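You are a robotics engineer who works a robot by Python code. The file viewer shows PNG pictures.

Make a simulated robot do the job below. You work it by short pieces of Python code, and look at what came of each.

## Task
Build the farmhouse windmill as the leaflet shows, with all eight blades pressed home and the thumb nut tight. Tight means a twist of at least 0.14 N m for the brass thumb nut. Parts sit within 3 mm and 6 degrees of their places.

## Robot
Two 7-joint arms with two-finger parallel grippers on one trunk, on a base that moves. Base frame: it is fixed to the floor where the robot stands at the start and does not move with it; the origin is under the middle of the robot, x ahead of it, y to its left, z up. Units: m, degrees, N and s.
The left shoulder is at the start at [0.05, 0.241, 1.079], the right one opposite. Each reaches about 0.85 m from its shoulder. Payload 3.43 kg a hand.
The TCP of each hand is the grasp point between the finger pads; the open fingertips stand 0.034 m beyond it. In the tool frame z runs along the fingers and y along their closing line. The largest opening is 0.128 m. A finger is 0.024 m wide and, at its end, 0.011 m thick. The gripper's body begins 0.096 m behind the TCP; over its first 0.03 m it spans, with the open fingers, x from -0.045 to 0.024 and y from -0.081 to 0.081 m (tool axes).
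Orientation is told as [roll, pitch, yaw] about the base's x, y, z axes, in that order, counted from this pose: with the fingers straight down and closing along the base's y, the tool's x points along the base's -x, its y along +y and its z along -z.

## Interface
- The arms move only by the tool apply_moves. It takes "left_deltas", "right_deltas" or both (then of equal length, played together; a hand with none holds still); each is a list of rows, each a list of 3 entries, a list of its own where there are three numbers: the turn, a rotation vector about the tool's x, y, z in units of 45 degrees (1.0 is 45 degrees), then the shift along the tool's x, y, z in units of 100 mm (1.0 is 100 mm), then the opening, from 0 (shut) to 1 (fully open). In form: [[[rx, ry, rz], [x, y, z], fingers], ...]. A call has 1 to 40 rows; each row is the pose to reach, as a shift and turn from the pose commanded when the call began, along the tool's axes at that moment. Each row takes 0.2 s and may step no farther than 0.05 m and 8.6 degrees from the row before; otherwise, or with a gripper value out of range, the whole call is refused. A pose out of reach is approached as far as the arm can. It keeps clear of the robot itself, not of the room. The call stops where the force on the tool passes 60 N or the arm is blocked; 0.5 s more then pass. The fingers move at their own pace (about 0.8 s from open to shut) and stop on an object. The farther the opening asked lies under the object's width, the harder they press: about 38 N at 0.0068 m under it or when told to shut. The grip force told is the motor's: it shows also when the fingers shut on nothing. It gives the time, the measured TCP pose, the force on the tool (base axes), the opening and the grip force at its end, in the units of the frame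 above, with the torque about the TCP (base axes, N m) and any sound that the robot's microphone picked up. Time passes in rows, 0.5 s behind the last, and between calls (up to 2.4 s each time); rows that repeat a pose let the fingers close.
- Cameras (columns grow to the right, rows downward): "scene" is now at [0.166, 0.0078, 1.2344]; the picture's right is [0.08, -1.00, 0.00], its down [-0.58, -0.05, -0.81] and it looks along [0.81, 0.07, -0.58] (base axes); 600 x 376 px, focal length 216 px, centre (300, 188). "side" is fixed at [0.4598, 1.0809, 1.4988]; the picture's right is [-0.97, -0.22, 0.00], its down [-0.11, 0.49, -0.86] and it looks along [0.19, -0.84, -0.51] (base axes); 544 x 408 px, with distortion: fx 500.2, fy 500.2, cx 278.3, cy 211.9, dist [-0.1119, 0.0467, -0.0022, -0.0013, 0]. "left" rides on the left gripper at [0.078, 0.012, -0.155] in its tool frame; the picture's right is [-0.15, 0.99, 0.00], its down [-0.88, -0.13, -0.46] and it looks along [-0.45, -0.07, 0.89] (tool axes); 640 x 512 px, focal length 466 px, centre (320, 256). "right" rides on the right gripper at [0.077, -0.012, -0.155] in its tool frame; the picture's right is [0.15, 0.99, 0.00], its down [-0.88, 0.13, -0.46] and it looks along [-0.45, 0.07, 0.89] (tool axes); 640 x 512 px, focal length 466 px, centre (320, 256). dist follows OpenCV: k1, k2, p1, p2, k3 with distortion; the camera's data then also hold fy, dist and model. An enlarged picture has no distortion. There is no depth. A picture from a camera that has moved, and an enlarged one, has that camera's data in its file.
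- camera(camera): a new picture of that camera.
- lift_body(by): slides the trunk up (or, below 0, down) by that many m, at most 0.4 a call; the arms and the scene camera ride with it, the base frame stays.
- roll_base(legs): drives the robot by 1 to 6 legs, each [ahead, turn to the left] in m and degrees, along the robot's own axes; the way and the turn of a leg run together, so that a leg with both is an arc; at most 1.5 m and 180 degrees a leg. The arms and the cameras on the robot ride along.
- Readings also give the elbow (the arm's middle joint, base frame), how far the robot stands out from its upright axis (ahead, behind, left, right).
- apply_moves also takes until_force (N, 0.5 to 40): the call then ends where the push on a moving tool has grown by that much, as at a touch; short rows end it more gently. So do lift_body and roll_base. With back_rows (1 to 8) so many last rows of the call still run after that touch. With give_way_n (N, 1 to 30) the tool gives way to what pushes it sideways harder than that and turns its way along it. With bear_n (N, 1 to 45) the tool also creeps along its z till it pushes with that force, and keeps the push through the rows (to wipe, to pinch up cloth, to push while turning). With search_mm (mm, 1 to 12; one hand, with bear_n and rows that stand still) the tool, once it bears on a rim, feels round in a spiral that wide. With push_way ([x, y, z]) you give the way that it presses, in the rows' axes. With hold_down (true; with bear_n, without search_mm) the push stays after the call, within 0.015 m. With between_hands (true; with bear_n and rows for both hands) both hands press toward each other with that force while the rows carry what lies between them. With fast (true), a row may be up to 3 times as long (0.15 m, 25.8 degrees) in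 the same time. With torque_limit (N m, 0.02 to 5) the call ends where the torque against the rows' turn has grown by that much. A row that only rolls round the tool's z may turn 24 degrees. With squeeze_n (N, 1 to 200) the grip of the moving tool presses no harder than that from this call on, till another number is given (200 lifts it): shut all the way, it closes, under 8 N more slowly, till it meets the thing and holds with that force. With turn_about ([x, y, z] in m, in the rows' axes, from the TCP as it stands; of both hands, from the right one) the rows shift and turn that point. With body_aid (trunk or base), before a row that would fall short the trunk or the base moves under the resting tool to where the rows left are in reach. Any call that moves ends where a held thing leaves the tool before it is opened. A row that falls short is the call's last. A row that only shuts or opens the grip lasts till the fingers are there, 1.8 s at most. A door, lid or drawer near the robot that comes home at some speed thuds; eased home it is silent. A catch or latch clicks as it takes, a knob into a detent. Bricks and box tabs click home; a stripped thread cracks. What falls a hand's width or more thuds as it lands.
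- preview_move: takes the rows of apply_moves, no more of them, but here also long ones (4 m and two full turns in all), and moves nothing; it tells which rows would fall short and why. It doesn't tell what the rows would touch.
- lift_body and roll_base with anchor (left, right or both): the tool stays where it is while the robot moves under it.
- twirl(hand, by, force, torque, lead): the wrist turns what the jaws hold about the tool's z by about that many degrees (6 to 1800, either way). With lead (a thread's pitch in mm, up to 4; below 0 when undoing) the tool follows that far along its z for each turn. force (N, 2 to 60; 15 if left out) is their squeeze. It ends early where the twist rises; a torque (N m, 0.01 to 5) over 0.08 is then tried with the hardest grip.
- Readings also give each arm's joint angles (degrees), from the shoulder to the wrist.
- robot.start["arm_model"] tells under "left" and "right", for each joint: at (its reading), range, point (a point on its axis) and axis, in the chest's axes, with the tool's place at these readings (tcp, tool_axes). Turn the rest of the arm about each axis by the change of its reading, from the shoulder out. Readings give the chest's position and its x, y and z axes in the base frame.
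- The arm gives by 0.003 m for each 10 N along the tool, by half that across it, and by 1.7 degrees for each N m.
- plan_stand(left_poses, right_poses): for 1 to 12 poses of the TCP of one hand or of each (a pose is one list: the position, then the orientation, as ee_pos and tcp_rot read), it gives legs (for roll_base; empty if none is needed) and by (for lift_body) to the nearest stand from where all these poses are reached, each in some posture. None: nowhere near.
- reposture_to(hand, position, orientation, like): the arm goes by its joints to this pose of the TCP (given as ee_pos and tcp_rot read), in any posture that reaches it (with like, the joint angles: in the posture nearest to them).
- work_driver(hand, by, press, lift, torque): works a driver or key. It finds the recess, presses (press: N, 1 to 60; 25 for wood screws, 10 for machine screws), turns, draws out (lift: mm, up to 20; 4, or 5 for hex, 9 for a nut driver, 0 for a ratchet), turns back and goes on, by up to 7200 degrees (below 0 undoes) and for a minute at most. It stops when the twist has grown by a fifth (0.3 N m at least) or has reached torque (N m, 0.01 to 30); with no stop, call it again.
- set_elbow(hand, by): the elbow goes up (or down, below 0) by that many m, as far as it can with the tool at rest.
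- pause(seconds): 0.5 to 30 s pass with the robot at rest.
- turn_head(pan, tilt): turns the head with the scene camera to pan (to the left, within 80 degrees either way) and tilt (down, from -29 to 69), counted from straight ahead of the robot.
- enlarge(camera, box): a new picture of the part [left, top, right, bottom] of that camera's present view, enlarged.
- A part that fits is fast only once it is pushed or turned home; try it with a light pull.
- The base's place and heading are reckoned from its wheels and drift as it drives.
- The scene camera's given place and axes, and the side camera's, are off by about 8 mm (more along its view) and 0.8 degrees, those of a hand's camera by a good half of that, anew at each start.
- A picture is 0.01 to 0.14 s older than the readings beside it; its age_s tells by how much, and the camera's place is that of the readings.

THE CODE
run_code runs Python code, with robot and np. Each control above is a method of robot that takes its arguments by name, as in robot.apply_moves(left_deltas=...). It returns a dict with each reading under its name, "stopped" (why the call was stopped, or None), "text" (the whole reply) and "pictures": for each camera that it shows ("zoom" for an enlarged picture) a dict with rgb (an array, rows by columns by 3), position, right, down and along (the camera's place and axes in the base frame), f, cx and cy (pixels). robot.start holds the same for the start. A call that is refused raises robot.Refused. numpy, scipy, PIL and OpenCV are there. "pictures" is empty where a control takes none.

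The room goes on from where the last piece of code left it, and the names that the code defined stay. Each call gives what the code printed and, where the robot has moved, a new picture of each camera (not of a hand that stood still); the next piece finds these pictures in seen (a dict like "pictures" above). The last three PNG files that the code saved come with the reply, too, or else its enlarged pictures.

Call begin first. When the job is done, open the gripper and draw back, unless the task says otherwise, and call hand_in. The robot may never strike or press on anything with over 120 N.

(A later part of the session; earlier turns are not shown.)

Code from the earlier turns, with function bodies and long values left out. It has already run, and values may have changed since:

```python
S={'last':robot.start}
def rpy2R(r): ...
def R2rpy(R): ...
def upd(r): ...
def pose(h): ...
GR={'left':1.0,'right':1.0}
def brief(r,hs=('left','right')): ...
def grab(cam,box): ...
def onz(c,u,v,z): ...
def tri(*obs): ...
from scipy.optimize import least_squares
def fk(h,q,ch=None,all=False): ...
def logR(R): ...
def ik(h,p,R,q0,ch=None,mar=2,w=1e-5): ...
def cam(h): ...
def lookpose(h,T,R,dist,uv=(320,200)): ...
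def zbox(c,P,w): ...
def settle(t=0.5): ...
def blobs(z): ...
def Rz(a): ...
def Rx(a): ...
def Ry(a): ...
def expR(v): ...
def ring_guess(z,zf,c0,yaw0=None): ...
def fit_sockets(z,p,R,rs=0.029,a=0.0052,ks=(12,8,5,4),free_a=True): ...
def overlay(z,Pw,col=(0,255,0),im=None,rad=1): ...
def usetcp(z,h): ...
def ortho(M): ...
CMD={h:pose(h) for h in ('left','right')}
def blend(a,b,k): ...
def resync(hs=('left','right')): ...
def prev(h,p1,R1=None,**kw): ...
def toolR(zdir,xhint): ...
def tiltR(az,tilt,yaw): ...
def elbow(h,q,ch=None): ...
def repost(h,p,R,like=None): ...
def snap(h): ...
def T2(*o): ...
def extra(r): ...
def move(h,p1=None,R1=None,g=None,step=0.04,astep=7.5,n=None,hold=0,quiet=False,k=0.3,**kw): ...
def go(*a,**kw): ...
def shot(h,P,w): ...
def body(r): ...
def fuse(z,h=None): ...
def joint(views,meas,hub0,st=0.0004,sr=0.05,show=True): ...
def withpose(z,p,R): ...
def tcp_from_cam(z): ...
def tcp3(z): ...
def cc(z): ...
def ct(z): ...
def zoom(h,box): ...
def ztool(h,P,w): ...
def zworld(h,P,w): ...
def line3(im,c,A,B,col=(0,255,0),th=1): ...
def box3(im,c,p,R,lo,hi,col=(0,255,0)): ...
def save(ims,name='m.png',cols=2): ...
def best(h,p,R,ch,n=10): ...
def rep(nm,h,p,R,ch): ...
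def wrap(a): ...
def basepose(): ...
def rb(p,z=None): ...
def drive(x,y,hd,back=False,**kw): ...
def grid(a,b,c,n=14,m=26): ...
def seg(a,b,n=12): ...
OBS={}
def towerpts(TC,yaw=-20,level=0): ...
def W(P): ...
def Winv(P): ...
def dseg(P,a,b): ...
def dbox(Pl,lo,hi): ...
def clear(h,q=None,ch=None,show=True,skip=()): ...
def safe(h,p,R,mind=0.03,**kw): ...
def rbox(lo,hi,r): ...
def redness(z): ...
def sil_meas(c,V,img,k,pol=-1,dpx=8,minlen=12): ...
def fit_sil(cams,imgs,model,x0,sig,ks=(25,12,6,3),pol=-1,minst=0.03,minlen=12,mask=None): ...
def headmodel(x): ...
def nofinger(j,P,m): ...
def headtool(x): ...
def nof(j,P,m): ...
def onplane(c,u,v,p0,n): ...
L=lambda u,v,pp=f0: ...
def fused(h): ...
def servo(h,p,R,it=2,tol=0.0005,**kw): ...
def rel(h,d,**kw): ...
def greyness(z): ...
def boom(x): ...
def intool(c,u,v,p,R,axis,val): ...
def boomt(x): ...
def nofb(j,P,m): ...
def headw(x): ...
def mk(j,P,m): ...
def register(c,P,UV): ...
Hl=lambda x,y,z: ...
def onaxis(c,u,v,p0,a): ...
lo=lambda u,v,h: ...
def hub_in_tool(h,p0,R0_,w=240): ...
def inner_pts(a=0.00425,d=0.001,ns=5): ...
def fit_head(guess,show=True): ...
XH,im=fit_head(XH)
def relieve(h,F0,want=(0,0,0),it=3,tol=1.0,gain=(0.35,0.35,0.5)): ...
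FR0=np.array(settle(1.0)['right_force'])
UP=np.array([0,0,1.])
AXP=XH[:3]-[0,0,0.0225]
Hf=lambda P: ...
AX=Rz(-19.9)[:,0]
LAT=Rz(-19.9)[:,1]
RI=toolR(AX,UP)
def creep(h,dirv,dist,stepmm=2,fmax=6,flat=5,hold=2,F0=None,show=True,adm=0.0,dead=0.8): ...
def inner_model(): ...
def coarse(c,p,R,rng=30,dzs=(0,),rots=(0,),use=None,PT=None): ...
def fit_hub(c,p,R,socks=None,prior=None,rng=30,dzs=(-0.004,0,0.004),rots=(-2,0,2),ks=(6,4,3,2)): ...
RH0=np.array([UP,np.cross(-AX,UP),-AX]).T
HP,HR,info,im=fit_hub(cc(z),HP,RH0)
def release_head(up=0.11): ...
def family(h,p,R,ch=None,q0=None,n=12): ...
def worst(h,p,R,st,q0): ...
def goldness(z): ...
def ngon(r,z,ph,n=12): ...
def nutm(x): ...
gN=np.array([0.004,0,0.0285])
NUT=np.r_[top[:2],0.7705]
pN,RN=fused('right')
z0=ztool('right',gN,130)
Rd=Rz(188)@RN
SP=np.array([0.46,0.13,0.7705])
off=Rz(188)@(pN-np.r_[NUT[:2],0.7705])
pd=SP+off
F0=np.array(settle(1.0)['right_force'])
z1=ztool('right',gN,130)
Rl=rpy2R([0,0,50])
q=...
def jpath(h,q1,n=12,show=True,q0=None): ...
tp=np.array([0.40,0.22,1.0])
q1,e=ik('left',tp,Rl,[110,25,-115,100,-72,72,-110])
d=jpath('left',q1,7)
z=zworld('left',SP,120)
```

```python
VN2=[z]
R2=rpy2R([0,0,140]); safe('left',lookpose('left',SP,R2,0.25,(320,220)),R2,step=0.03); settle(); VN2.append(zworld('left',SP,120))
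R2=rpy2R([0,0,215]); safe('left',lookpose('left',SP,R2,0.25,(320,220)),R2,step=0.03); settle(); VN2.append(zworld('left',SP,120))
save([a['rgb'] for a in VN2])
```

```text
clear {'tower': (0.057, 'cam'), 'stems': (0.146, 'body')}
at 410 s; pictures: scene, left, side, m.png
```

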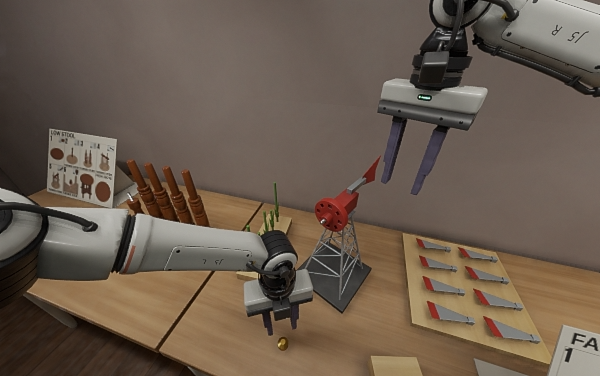

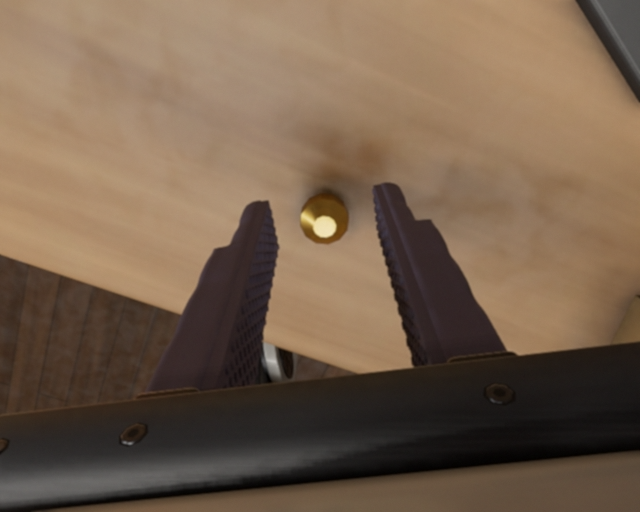

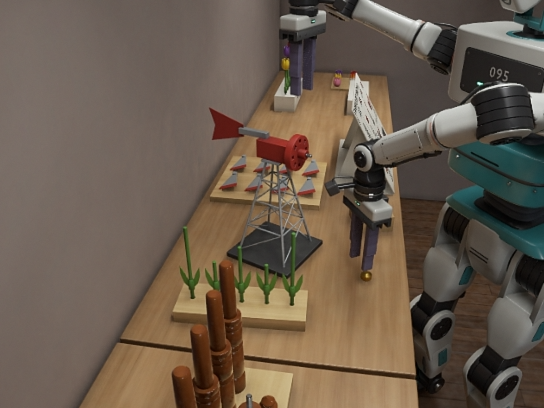

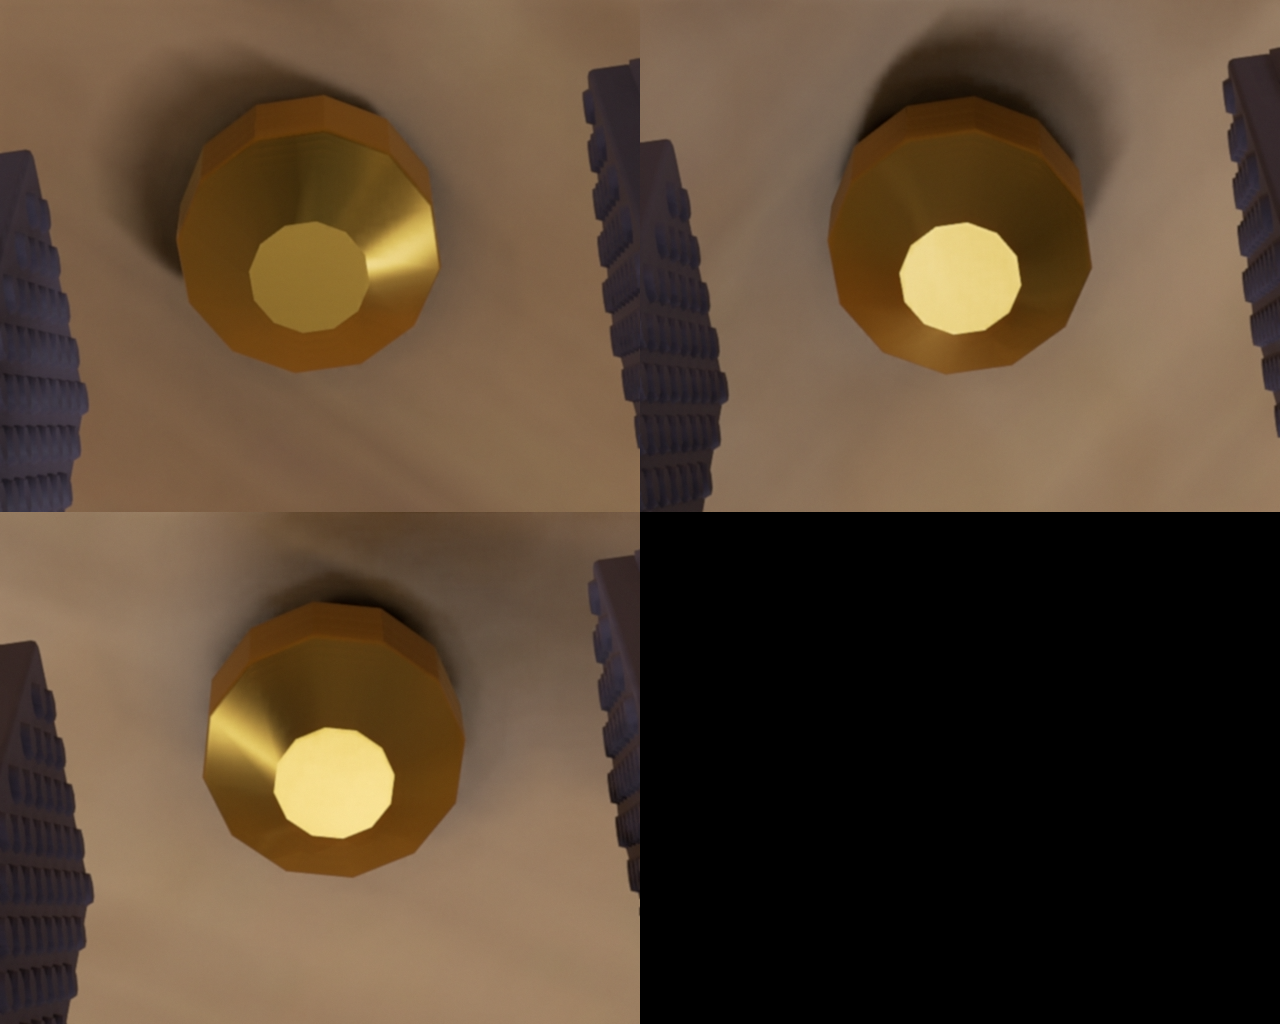

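```python
v=[cc(z) for z in VN2]
top,e=tri((v[0],309.5,277),(v[1],320.5,278.5),(v[2],334,271)); print('top',top,e)
up=[(254,140),(323,131),(387,153),(430,203),(439,265),(415,325),(362,362),(297,371),(235,349),(190,301),(177,240)]
s=least_squares(lambda x:np.r_[[np.hypot(*(onz(v[0],*u,x[0])-top)[:2])-x[1] for u in up]]*1e3,[0.774,0.013]); print('prism top z, r',s.x)
an=[np.degrees(np.arctan2(*(onz(v[0],*u,s.x[0])-top)[1::-1])) for u in up]; ph=np.degrees(np.angle(np.exp(12j*np.radians(an)).sum()))/12; print('corner phase',ph)
s2=least_squares(lambda x:np.r_[[np.hypot(*(onz(v[0],*u,x[0])-top)[:2])-s.x[1] for u in [(257,105),(324,96),(386,119)]]]*1e3,[0.764]); print('prism bottom',s2.x)
yaw=ph+15+30*round((50-ph-15)/30); print(yaw); Rl=rpy2R([0,0,yaw]); NT=top.copy()
safe('left',[0.45,0.13,0.85],rpy2R([0,0,130]),step=0.03)
safe('left',np.r_[top[:2],0.83],Rl,g=0.3,step=0.03)
m=servo('left',np.r_[top[:2],0.7975],Rl,step=0.01,it=3)
z=ztool('left',[0,0,0.02],120); c=ct(z); im=overlay(c,(np.vstack([ngon(0.0059,top[2],ph),ngon(s.x[1],s.x[0],ph)])+np.r_[top[:2],0]-m[0])@m[1],rad=2); save([im],cols=1)
```

```text
top [0.4612 0.1295 0.7773] [0.0005 0.0003 0.0001]
prism top z, r [0.7707 0.0133]
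corner phase 5.7090253491333485
prism bottom [0.7602]
50.70902534913335
  servo err mm [ 0.  -0.3 -0.1] deg [ 0.01  0.01 -0.12]
at 420 s; pictures: scene, left, side, m.png
```

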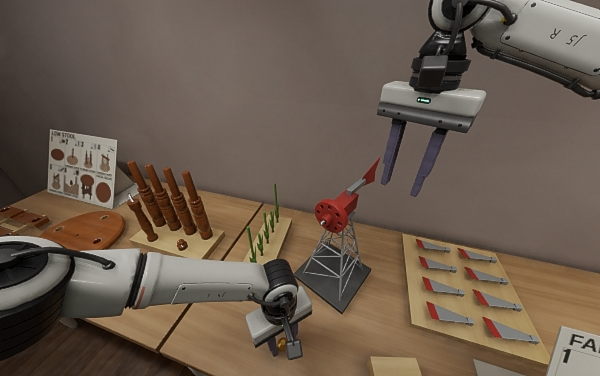

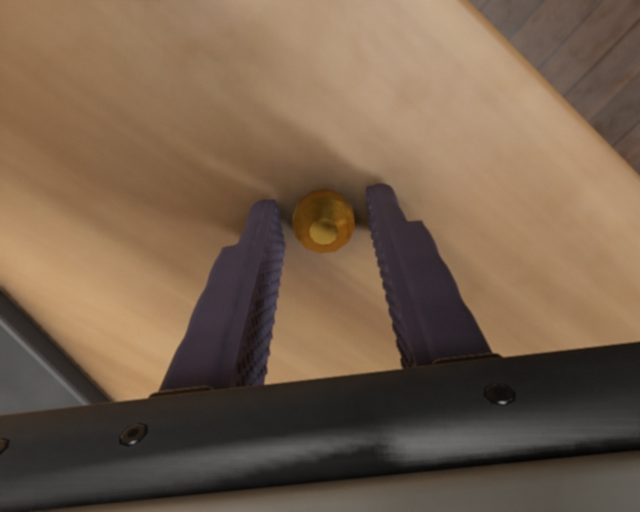

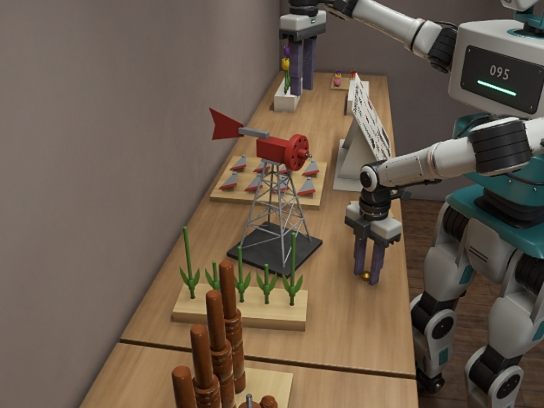

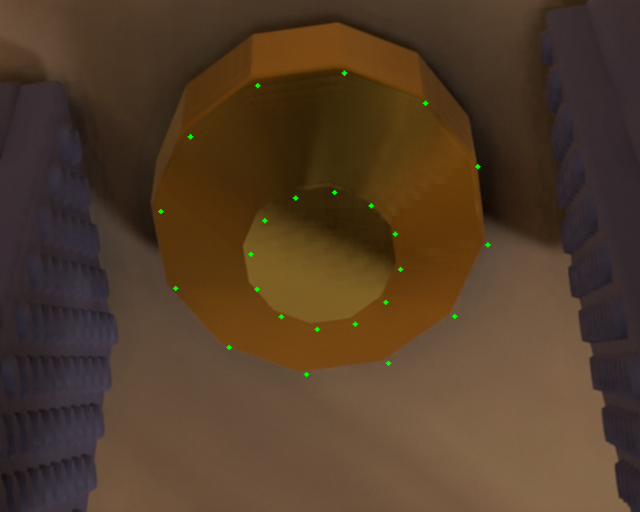

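```python
r=rel('left',Rl@np.array([0.0003,-0.0002,0.0014]),hold=2,quiet=True); settle(); mg=fused('left'); print(mg[0])
r=move('left',g=0,hold=5,k=0)
r=rel('left',[0,0,0.05],step=0.012,quiet=True); settle()
zb=mg[0][2]-0.7602; print('nut bottom at tool z',zb)
def nut_t(x): return np.vstack([ngon(0.0133,0,x[3]),ngon(0.0133,-0.0105,x[3]),ngon(0.0061,-0.0171,x[3])])@(Rx(x[4])@Ry(x[5])).T+x[:3]
z=ztool('left',[0,0,0.028],120); c=ct(z)
x,sd,ims=fit_sil([c],[goldness(z)],nut_t,[0.0002,0,zb,15,0,0],[.002,.002,.0005,5,.5,.5],ks=(12,6,3),minlen=10); print(x,sd); XNt=x
save([overlay(c,nut_t(x),im=ims[0],col=(255,0,0),rad=2)],cols=1)
```

```text
[0.4611 0.1299 0.7957]
t=423.3 stopped=None
 left p=[0.4615, 0.1301, 0.7951] rpy=[-0.1, 0.0, 50.6] F=[0.1, 0.5, 0.3] M=[0.02, -0.01, -0.01] w=0.0255 g=38.3 q=[85.1, -6.0, -122.2, 80.0, -89.5, 58.0, -82.3]
  err mm [ 1.2  0.1 -1.1] deg 0.2 elbow [0.2758, 0.3014, 1.1901]
nut bottom at tool z 0.035515395488805224
fit n=127 inl=126 med=0.26
[ 0.0009  0.0001  0.0348 15.3309  0.0703  1.4035] [0.0001 0.     0.0001 0.2712 0.251  0.694 ]
at 425 s; pictures: scene, left, side, m.png
```

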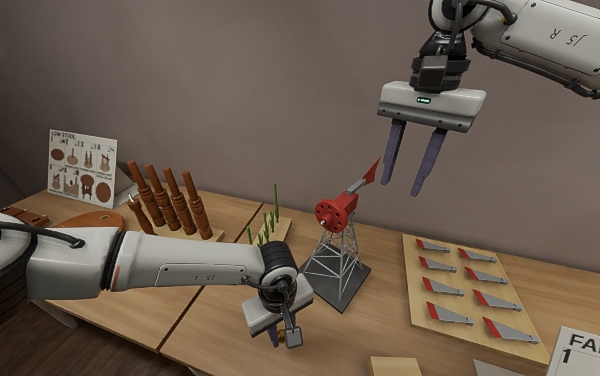

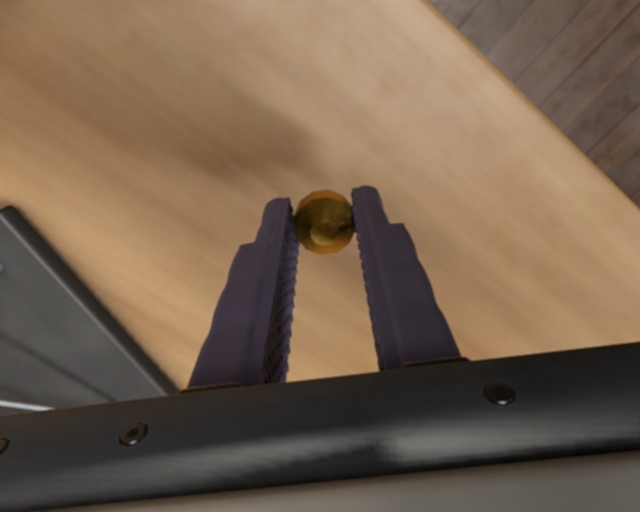

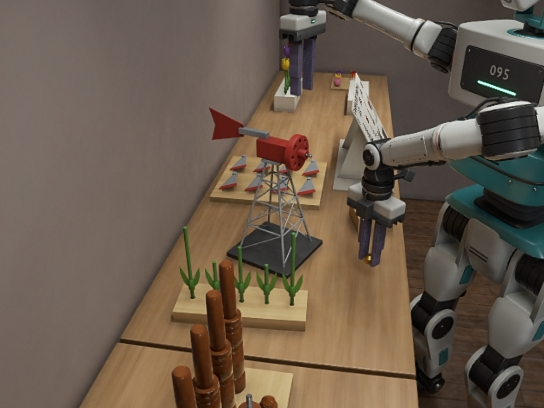

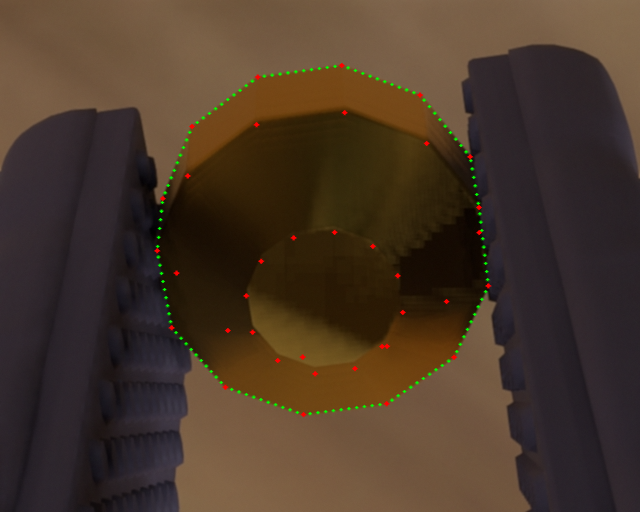

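```python
def hold_head(want=4.0,hover=0.075,ahead=0.012):
    global XH,FR0,AX,LAT,AXP,RI,RH0
    R=rpy2R([0,0,XH[3]])
    go('right',XH[:3]+Rz(XH[3])@[-ahead,0,hover+0.03],R,g=0.45,step=0.03)
    go('right',XH[:3]+Rz(XH[3])@[-ahead,0,hover],R,step=0.02); FR0=np.array(settle(1.0)['right_force'])
    XH,im=fit_head(XH); save([im],'h.png',1)
    R=rpy2R([0,0,XH[3]]); pg=XH[:3]+Rz(XH[3])@[-ahead,0,0.002]
    go('right',pg+[0,0,0.045],R,step=0.015)
    r=rel('right',[0,0,-0.045],step=0.012,until_force=5,quiet=True); assert not r['bad']
    servo('right',pg,R,tol=0.0008)
    r=move('right',g=0,hold=5,k=0,quiet=True); print('  right width',r['right_gripper_width']); assert 0.033<r['right_gripper_width']<0.038
    relieve('right',FR0,want=(0,0,want),tol=1.5)
    AX=Rz(XH[3])[:,0]; LAT=Rz(XH[3])[:,1]; AXP=XH[:3]-[0,0,0.017]; RI=toolR(AX,UP); RH0=np.array([UP,np.cross(-AX,UP),-AX]).T
hold_head()
safe('left',[0.44,0.24,0.97],rpy2R([0,0,36]),step=0.03)
tp=AXP-AX*0.19
q=np.array(S['last']['left_joint angles'])
for t in np.linspace(0,1,7):
    p_,R_=blend(CMD['left'],(tp,RI),t); q,e=ik('left',p_,R_,q,w=1e-4); print(q.round(0),round(e,4),elbow('left',q).round(2),round(clear('left',q,show=False),3))
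r=prev('left',tp,RI); assert 'every row' in r['text']
go('left',tp,RI,astep=6); brief(S['last'],('left',))
```

```text
fit n=81 inl=79 med=0.06
head [  0.6978   0.0623   1.0661 -19.8101]
  servo err mm [-0.5  0.2  0. ] deg [0.07 0.19 0.19]
  right width 0.0355
  right net force [ 0.1 -0.2  3.8] M [-0.06, 0.02, 0.02]
[ 104.   16. -111.   94.  -78.   72. -110.] 0.0 [0.19 0.38 1.29] 0.133
[  99.   23. -106.   92.  -68.   66. -105.] 0.0 [0.16 0.41 1.27] 0.151
[  93.   30. -101.   94.  -61.   56.  -99.] 0.0001 [0.13 0.43 1.24] 0.154
[ 86.  36. -98.  99. -55.  41. -91.] 0.0001 [0.1  0.44 1.21] 0.154
[ 78.  40. -97. 107. -51.  22. -84.] 0.0001 [0.07 0.44 1.18] 0.157
[ 70.  40. -96. 114. -46.  -2. -80.] 0.0002 [0.07 0.44 1.14] 0.165
[ 58.  34. -93. 118. -44. -27. -78.] 0.0001 [0.08 0.41 1.09] 0.182
every row is in reach
t=448.3 stopped=None
 left p=[0.5191, 0.1261, 1.0489] rpy=[122.8, 89.9, -77.2] F=[0.1, -0.5, 0.6] M=[0.0, 0.0, 0.0] w=0.0255 g=38.0 q=[60.2, 34.1, -95.1, 118.2, -45.3, -27.8, -75.2]
at 448 s; pictures: scene, right, left, side, h.png
```

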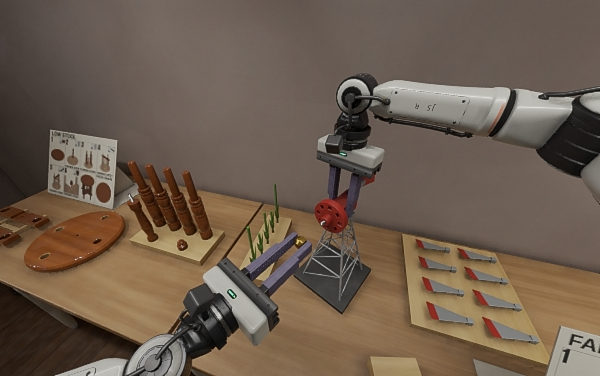

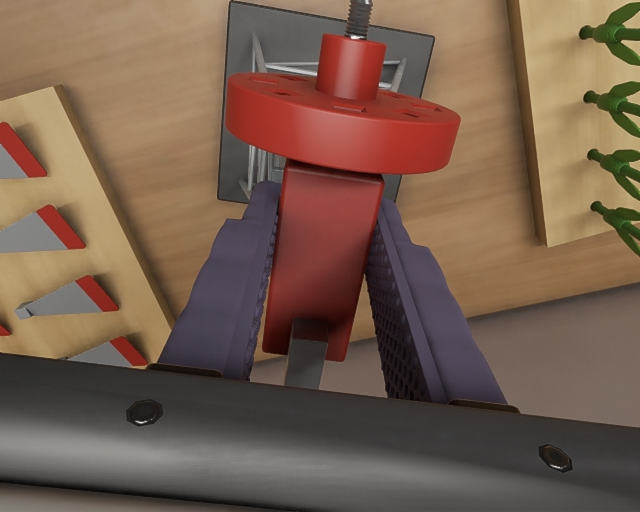

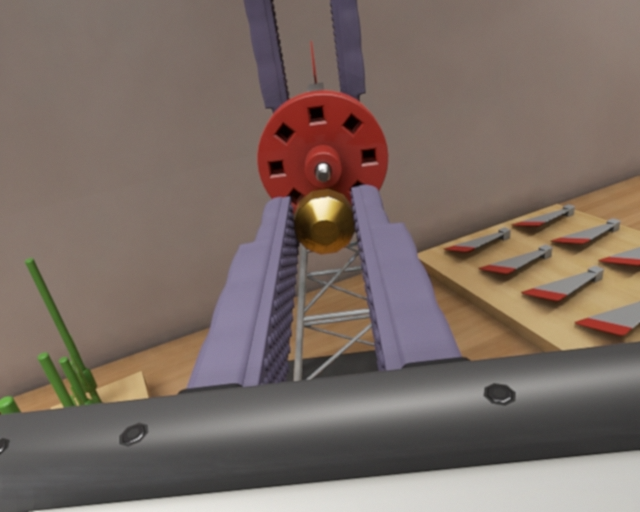

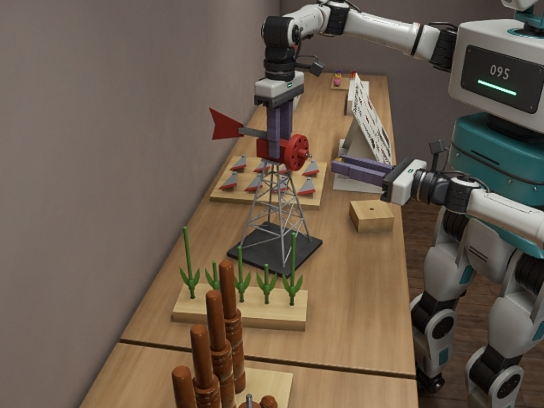

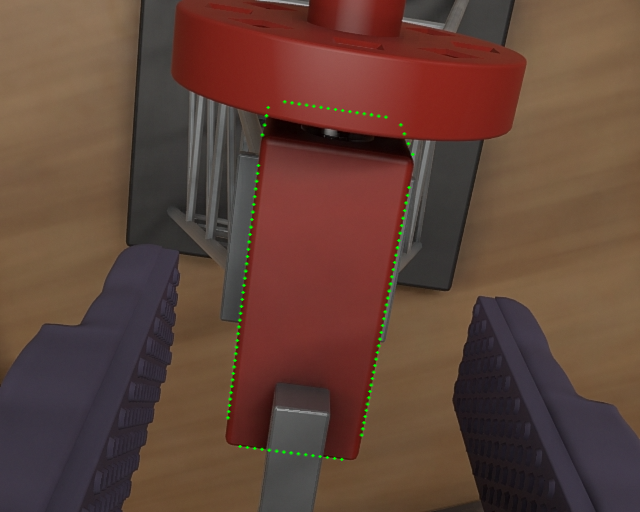

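```python
def hubfit_world(socks=None,w=200,rots=(-2,0,2),rng=30,HRg=None,prior=None):
    z=zworld('left',HP,w); c=cc(z); p,R,info,im=fit_hub(c,HP,HR if HRg is None else HRg,socks=socks,rots=rots,rng=rng,prior=prior)
    print('  hub',info,'head frame',Hf(p),'rot',np.degrees(logR(RH0.T@R)).round(2)); return p,R,im,z
def roll(h,deg,about=None,**kw):
    n=int(np.ceil(abs(deg)/18)); rows=[[[0,0,float(deg*i/n/45)],[0,0,0],float(GR[h])] for i in range(1,n+1)]
    if about is not None: kw['turn_about']=[float(a) for a in about]
    r=upd(robot.apply_moves(**{h+'_deltas':rows},**kw)); extra(r); p,R=CMD[h]; R2=R@Rz(deg); a=np.zeros(3) if about is None else np.array(about)
    CMD[h]=(p+R@a-R2@a,R2); m=pose(h)
    if r['stopped'] or np.linalg.norm(m[0]-CMD[h][0])>0.005 or np.degrees(np.linalg.norm(logR(m[1]@R2.T)))>3: print('  roll deviates',r['stopped']); CMD[h]=m
    return r
go('left',AXP-AX*0.175,RI,step=0.02); settle()
p1,R1,im1,_=hubfit_world(socks=[0,1,2,6,7],w=180)
r=roll('left',-232); brief(r,('left',)); settle()
p2,R2,im2,_=hubfit_world(socks=[5,4,3,6,7],w=180)
z=ztool('left',[0,0,0.028],120); x,sd,ims=fit_sil([ct(z)],[goldness(z)],nut_t,[0.0007,0,0.035,15,0,0],[.002,.002,.0005,5,.5,.5],ks=(12,6,3),minlen=10); print(x)
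save([im1,im2,ims[0]])
```

```text
hub score 0.115 inl 100/100 rms 0.15 head frame [-62.8   1.  -18.2] rot [ 0.4  -0.04 -4.57]
t=452.6 stopped=None
 left p=[0.5349, 0.1222, 1.0499] rpy=[-89.8, -37.8, 70.1] F=[0.1, -0.6, 0.0] M=[0.01, 0.02, -0.02] w=0.0255 g=38.2 q=[14.5, 13.9, -43.3, 116.0, 41.4, -27.0, 34.8]
  hub score 0.117 inl 100/100 rms 0.14 head frame [-62.6   0.5 -18.9] rot [ 0.12 -0.1  -3.4 ]
fit n=85 inl=80 med=0.27
[ 0.0006  0.0002  0.0352 15.207  -0.3021  0.2333]
at 453 s; pictures: scene, left, side, m.png
```

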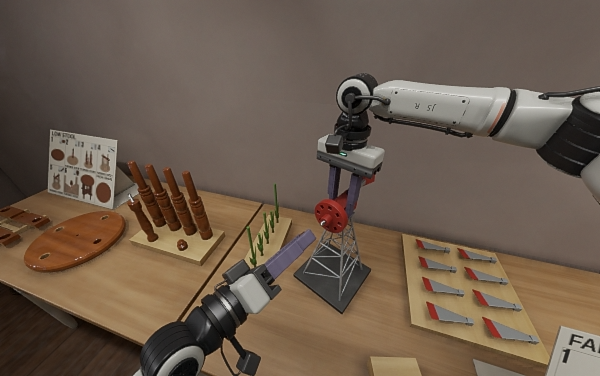

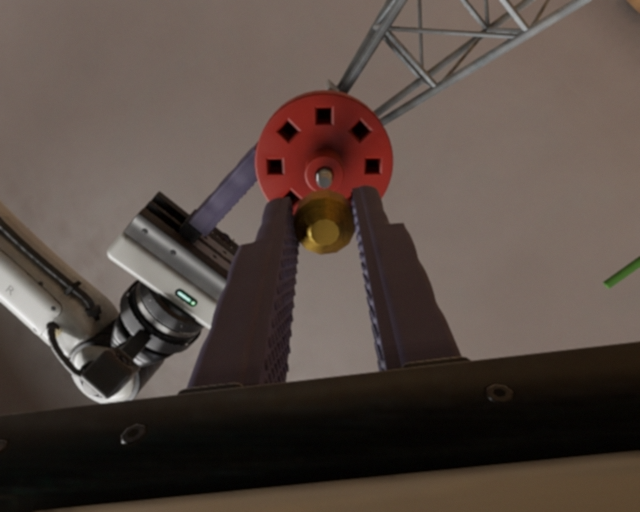

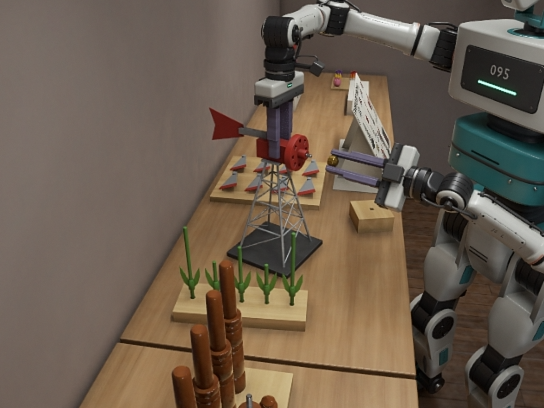

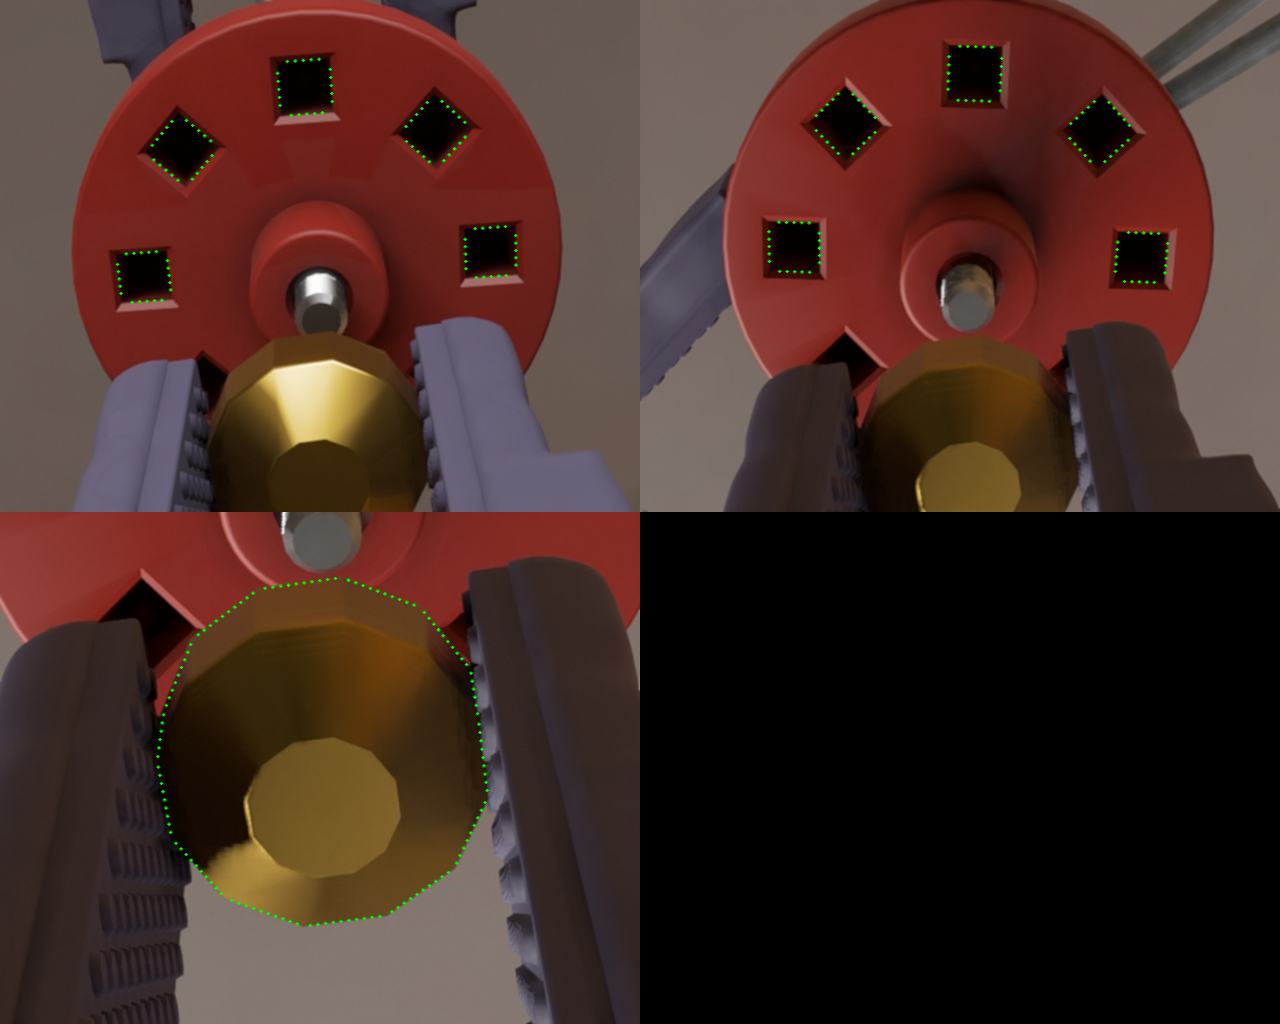

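```python
HP,HR=p2,R2
def hub_tool(socks=None,w=220,rots=(-3,0,3),rng=30,prior=None,guess=None):
    """hub pose in the left tool frame; also updates HP,HR"""
    global HP,HR
    z=zworld('left',HP,w); p,R=tcp3(z); c=ct(z); g=(R.T@(HP-p),R.T@HR)
    if socks is None: socks=visible(g[0],g[1])
    pt,Rt_,info,im=fit_hub(c,g[0],g[1],socks=socks,rots=rots,rng=rng,prior=prior); HP,HR=p+R@pt,R@Rt_
    return pt,Rt_,info,im,R
def visible(p,R): return [i for i in range(8) if (R@Rz(45*i))[0,0]>-0.3]
NM=np.array([0.0006,0.0002,0.0352])
def nut_err(gap):
    pt,Rt_,info,im,R=hub_tool(); tip=pt+Rt_[:,2]*0.032+R.T@[0,0,0.00025]
    e=tip-NM-[0,0,gap]; tilt=np.cross([0,0,1],-Rt_[:,2]); print('  ',info,'err mm',(e*1e3).round(2),'tilt',np.degrees(tilt).round(2)); return e,tilt,im,R
for gap in (0.02,0.004,0.004,0.004):
    e,tilt,im,R=nut_err(gap)
    if gap<0.005 and np.linalg.norm(e[:2])<0.0004 and abs(e[2])<0.002: break
    rel('left',R@e,step=0.01,hold=2,quiet=True); settle()
e,tilt,im,R=nut_err(0.004); save([im],cols=1); brief(S['last']); print(S['last']['left_elbow'])
```

```text
score 0.113 inl 100/100 rms 0.18 err mm [ 1.21  0.66 24.65] tilt [ 0.19 -0.12  0.  ]
   score 0.113 inl 95/100 rms 0.12 err mm [-1.38  0.86 15.59] tilt [ 0.16 -0.1   0.  ]
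   score 0.107 inl 94/100 rms 0.19 err mm [ 1.34 -0.55  0.36] tilt [ 0.28 -0.22  0.  ]
   score 0.107 inl 93/100 rms 0.18 err mm [0.6  0.15 0.07] tilt [ 0.34 -0.39  0.  ]
   score 0.105 inl 91/100 rms 0.13 err mm [-0.32 -0.39  0.34] tilt [ 0.32 -0.3   0.  ]
t=459.9 stopped=None
 left p=[0.5726, 0.108, 1.0481] rpy=[-89.8, -38.1, 70.2] F=[-0.3, -0.2, -0.9] M=[0.02, 0.02, 0.0] w=0.0255 g=37.8 q=[18.0, 7.7, -45.0, 108.6, 39.6, -26.5, 34.0]
 right p=[0.6868, 0.0672, 1.0684] rpy=[0.0, 0.2, -19.6] F=[-0.1, -1.7, 5.0] M=[-0.11, 0.03, -0.04] w=0.0355 g=37.3 q=[106.4, 43.0, -100.9, 85.2, -78.0, 91.4, -79.0]
[0.0753, 0.2351, 0.938]
at 460 s; pictures: scene, left, side, m.png
```

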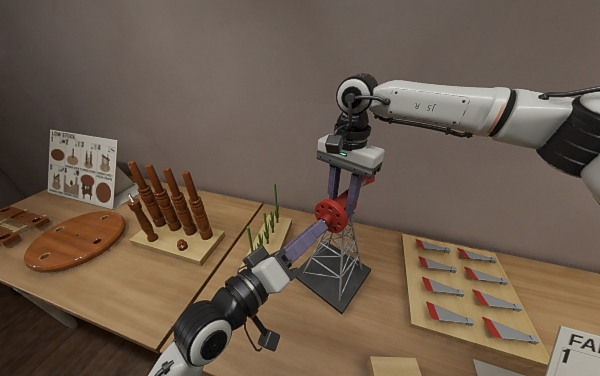

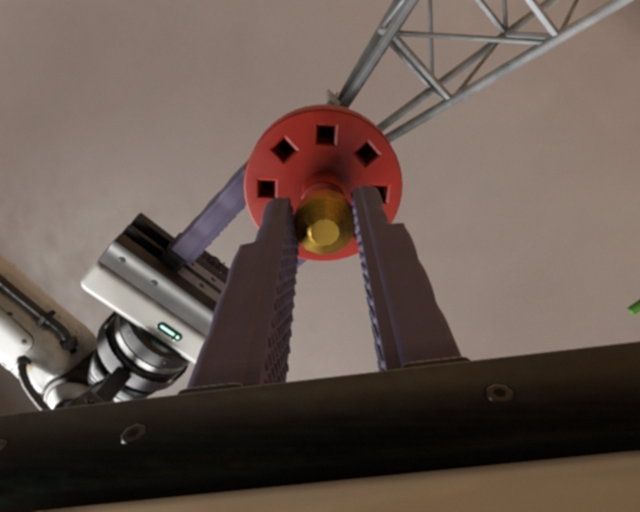

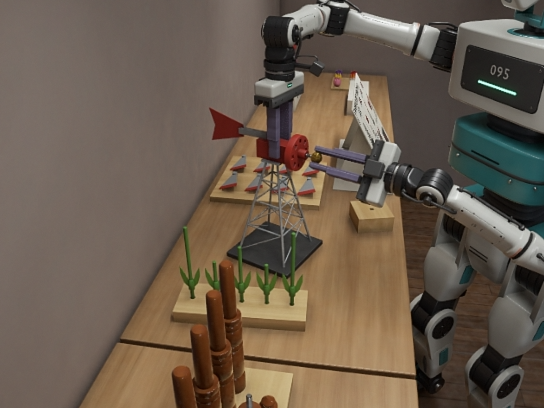

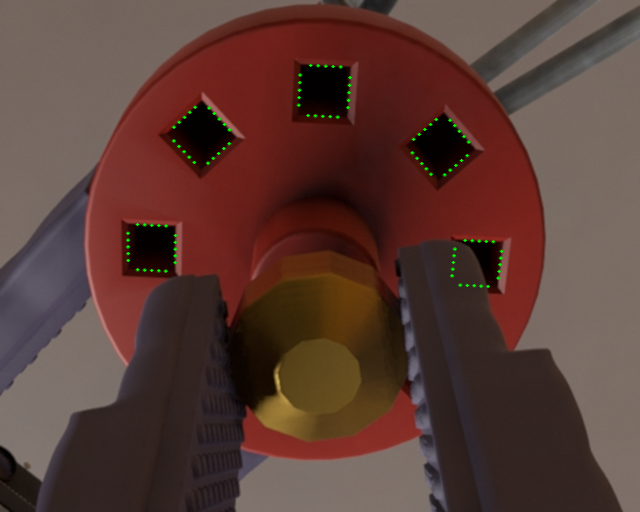

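```python
FL0=np.array(settle(1.0)['left_force']); ML0=np.array(S['last']['left_moment']); print(FL0,ML0)
lg=creep('left',AX,0.010,1,fmax=3,flat=4,F0=FL0,adm=0.3)
settle(); e,tilt,im,R=nut_err(0.0)
cs=cam('side'); zs=grab('side',zbox(cs,AXP-AX*0.09,91)); zr=zoom('right',[280,0,440,128])
```

```text
[ 0.1 -0.2 -0.4] [-0.04  0.01 -0.04]
  cmd 1.0 moved -0.2 axial -0.1 lat [-0.1 -0.4 -0.1] M [0.04, 0.02, 0.01]
  cmd 2.0 moved 1.6 axial 0.9 lat [-0.2 -0.5 -0.4] M [-0.02, 0.02, 0.01]
  cmd 3.0 moved 2.7 axial -0.3 lat [ 0.   0.  -0.8] M [0.03, 0.02, -0.01]
  cmd 4.0 moved 2.7 axial 0.2 lat [ 0.   0.  -0.2] M [0.0, -0.01, -0.01]
  cmd 5.0 moved 4.0 axial 0.3 lat [ 0.4  1.1 -0.6] M [0.02, -0.01, 0.02]
  cmd 6.0 moved 4.8 axial -0.4 lat [-0.1 -0.2 -0.5] M [0.0, 0.02, 0.02]
  cmd 7.0 moved 4.8 axial 0.2 lat [ 0.2  0.5 -0.1] M [-0.02, 0.05, 0.0]
  cmd 8.0 moved 7.1 axial -0.3 lat [0.  0.1 0.9] M [0.03, -0.04, -0.03]
  cmd 9.0 moved 7.1 axial -0.1 lat [0.4 1.  0.4] M [0.01, 0.02, 0.02]
  cmd 10.0 moved 7.8 axial 2.3 lat [0.3 0.7 1.2] M [-0.04, -0.01, 0.07]
   score 0.105 inl 91/100 rms 0.13 err mm [ 0.12  0.17 -5.05] tilt [ 0.08  0.04 -0.  ]
at 469 s; pictures: scene, left, side, 687_zoom.png, 689_zoom.png, 690_zoom.png
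```

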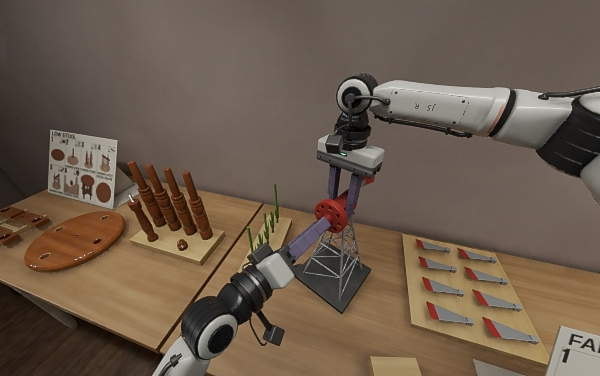

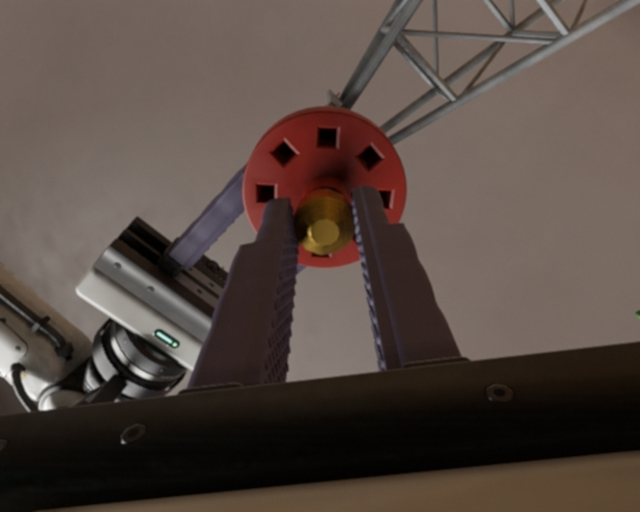

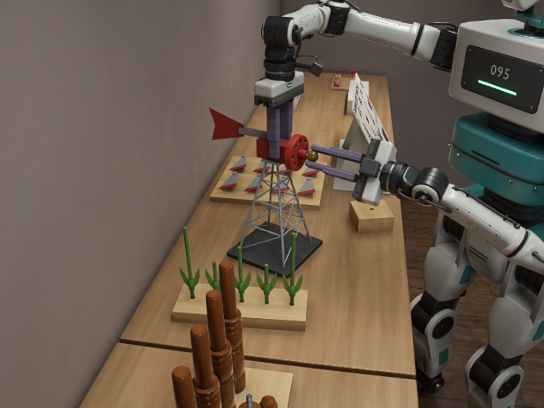

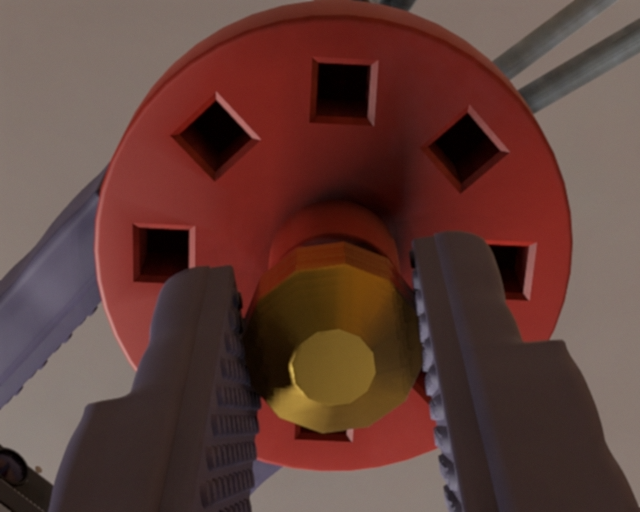

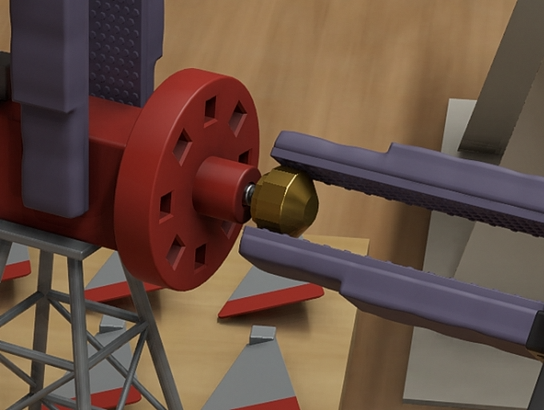

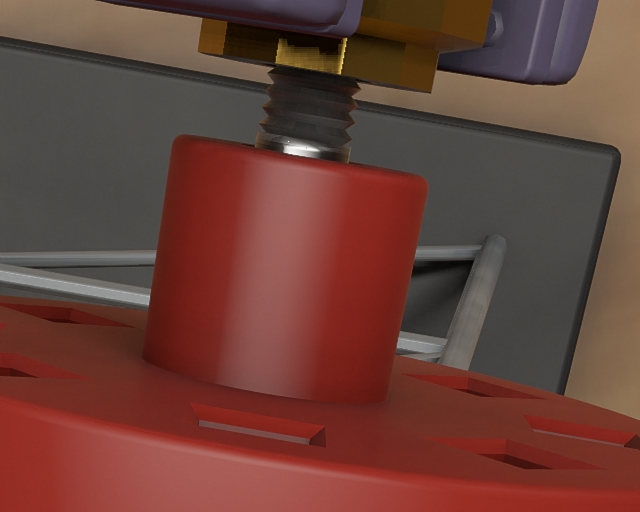

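```python
def nutgap():
    z=zoom('right',[280,0,440,128]); return z
g0=nutgap()
r=roll('left',216,about=[0.0003,0,0],bear_n=4,torque_limit=0.12); print(r['text'])
g1=nutgap(); save([g0['rgb'],g1['rgb']])
```

```text
time: 472.2
left_ee_pos: [0.5811, 0.1054, 1.0465]
left_tcp_rot: [90.2, 74.6, -109.2]
left_force: [-1.7, 1.9, 3.1]
left_moment: [-0.04, -0.02, 0.19]
left_gripper_width: 0.0255
left_grasp_force: 38.5
left_joint angles: [60.6, 22.5, -92.5, 106.4, -40.3, -26.6, -63.2]
left_elbow: [0.1373, 0.3834, 1.0819]
right_ee_pos: [0.6873, 0.0668, 1.0675]
right_tcp_rot: [0.0, 0.0, -19.6]
right_force: [-0.4, -2.2, 5.3]
right_moment: [-0.07, 0.0, -0.04]
right_gripper_width: 0.0355
right_grasp_force: 38.5
right_joint angles: [106.3, 43.0, -100.9, 85.2, -78.1, 91.4, -79.0]
right_elbow: [0.6193, -0.2269, 1.2928]
left joints allow a turn about the tool's z of: [160.0, -250.0]
trunk travel left (down, up): [-0.399, 0.002]
robot x, y, heading: [0.1249, -0.0701, 40.5]
stands out: [0.587, 0.28, 0.395, 0.505]
chest position: [0.1244, -0.0719, 1.2275]
chest axes: [[0.7641, 0.6451, 0.0009], [-0.6451, 0.7641, -0.0007], [-0.0012, -0.0001, 1.0]]
head pan, tilt: [-19.9, 35.1]
at 472 s; pictures: scene, left, side, m.png
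```

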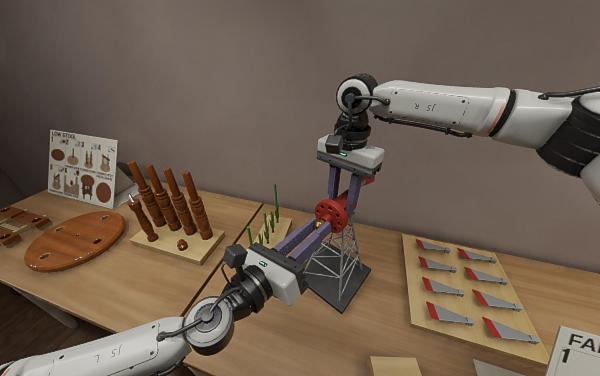

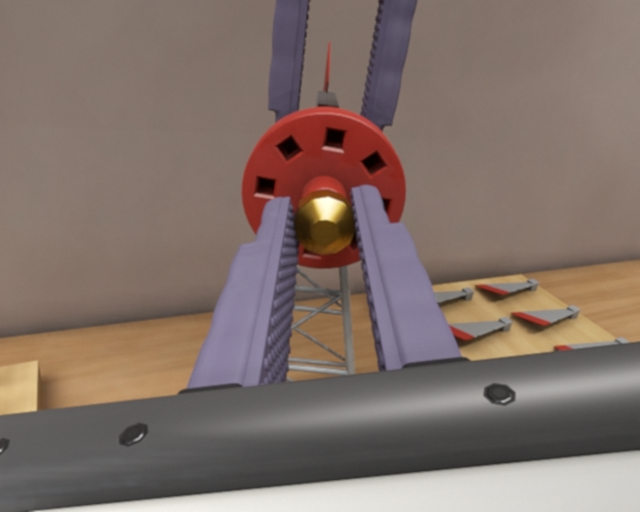

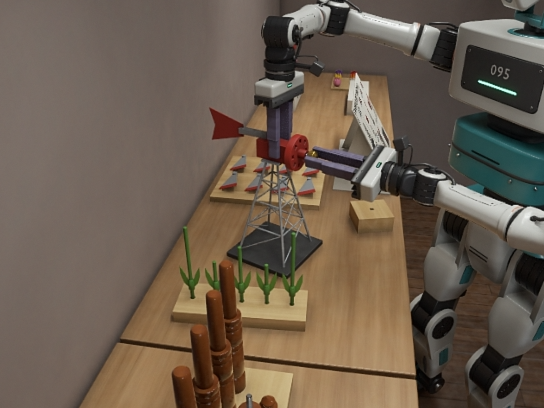

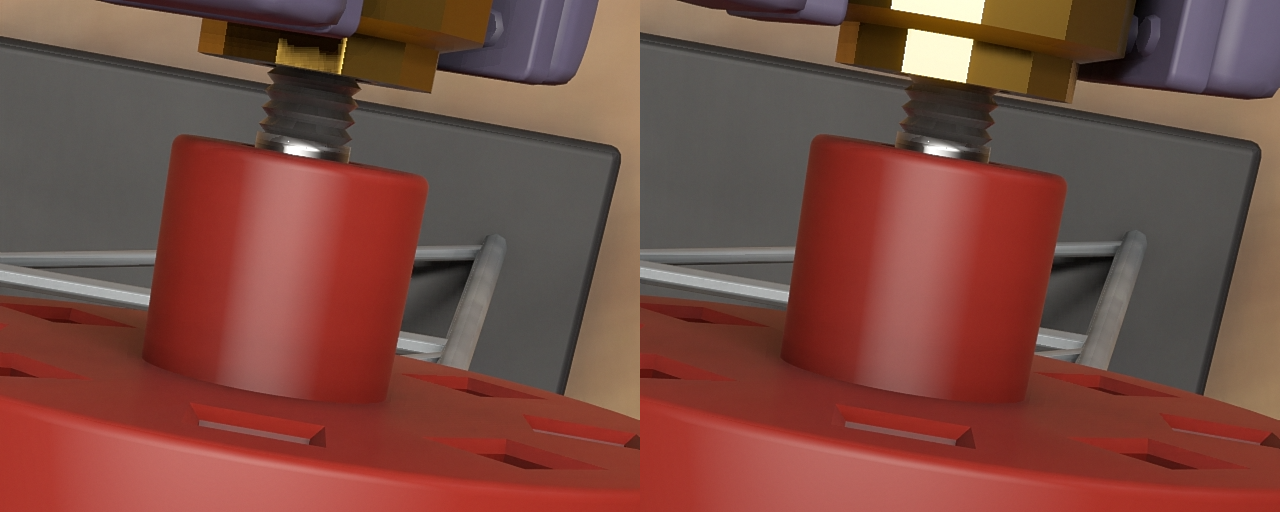

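```python
resync(('left',))
relieve('left',FL0,want=-AX*1.0,gain=(0.2,0.2,0.2),tol=0.9,it=4)
r=upd(robot.twirl(hand='left',by=1080,force=15,lead=1.25)); brief(r); extra(r); GR['left']=r['left_gripper_width']/0.128; settle(); resync(('left',))
g2=nutgap(); save([g1['rgb'],g2['rgb']])
```

```text
left net force [ 1.2  0.7 -1.2] M [0.05, 0.06, 0.12]
t=539.6 stopped=None
 left p=[0.5833, 0.1062, 1.0485] rpy=[-89.3, -34.4, 69.5] F=[0.2, -0.5, -0.3] M=[0.0, 0.0, 0.0] w=0.0408 g=0.1 q=[87.1, 15.5, -120.4, 106.6, -47.0, -43.7, -170.9]
 right p=[0.6875, 0.0672, 1.0674] rpy=[-0.1, 0.1, -19.7] F=[-1.2, -0.1, 5.0] M=[-0.05, 0.06, -0.06] w=0.0355 g=37.9 q=[106.7, 42.8, -100.7, 84.8, -77.7, 91.8, -79.1]
  | fingers rolled: 1040.0 | strokes: 7
at 540 s; pictures: scene, left, side, m.png
```

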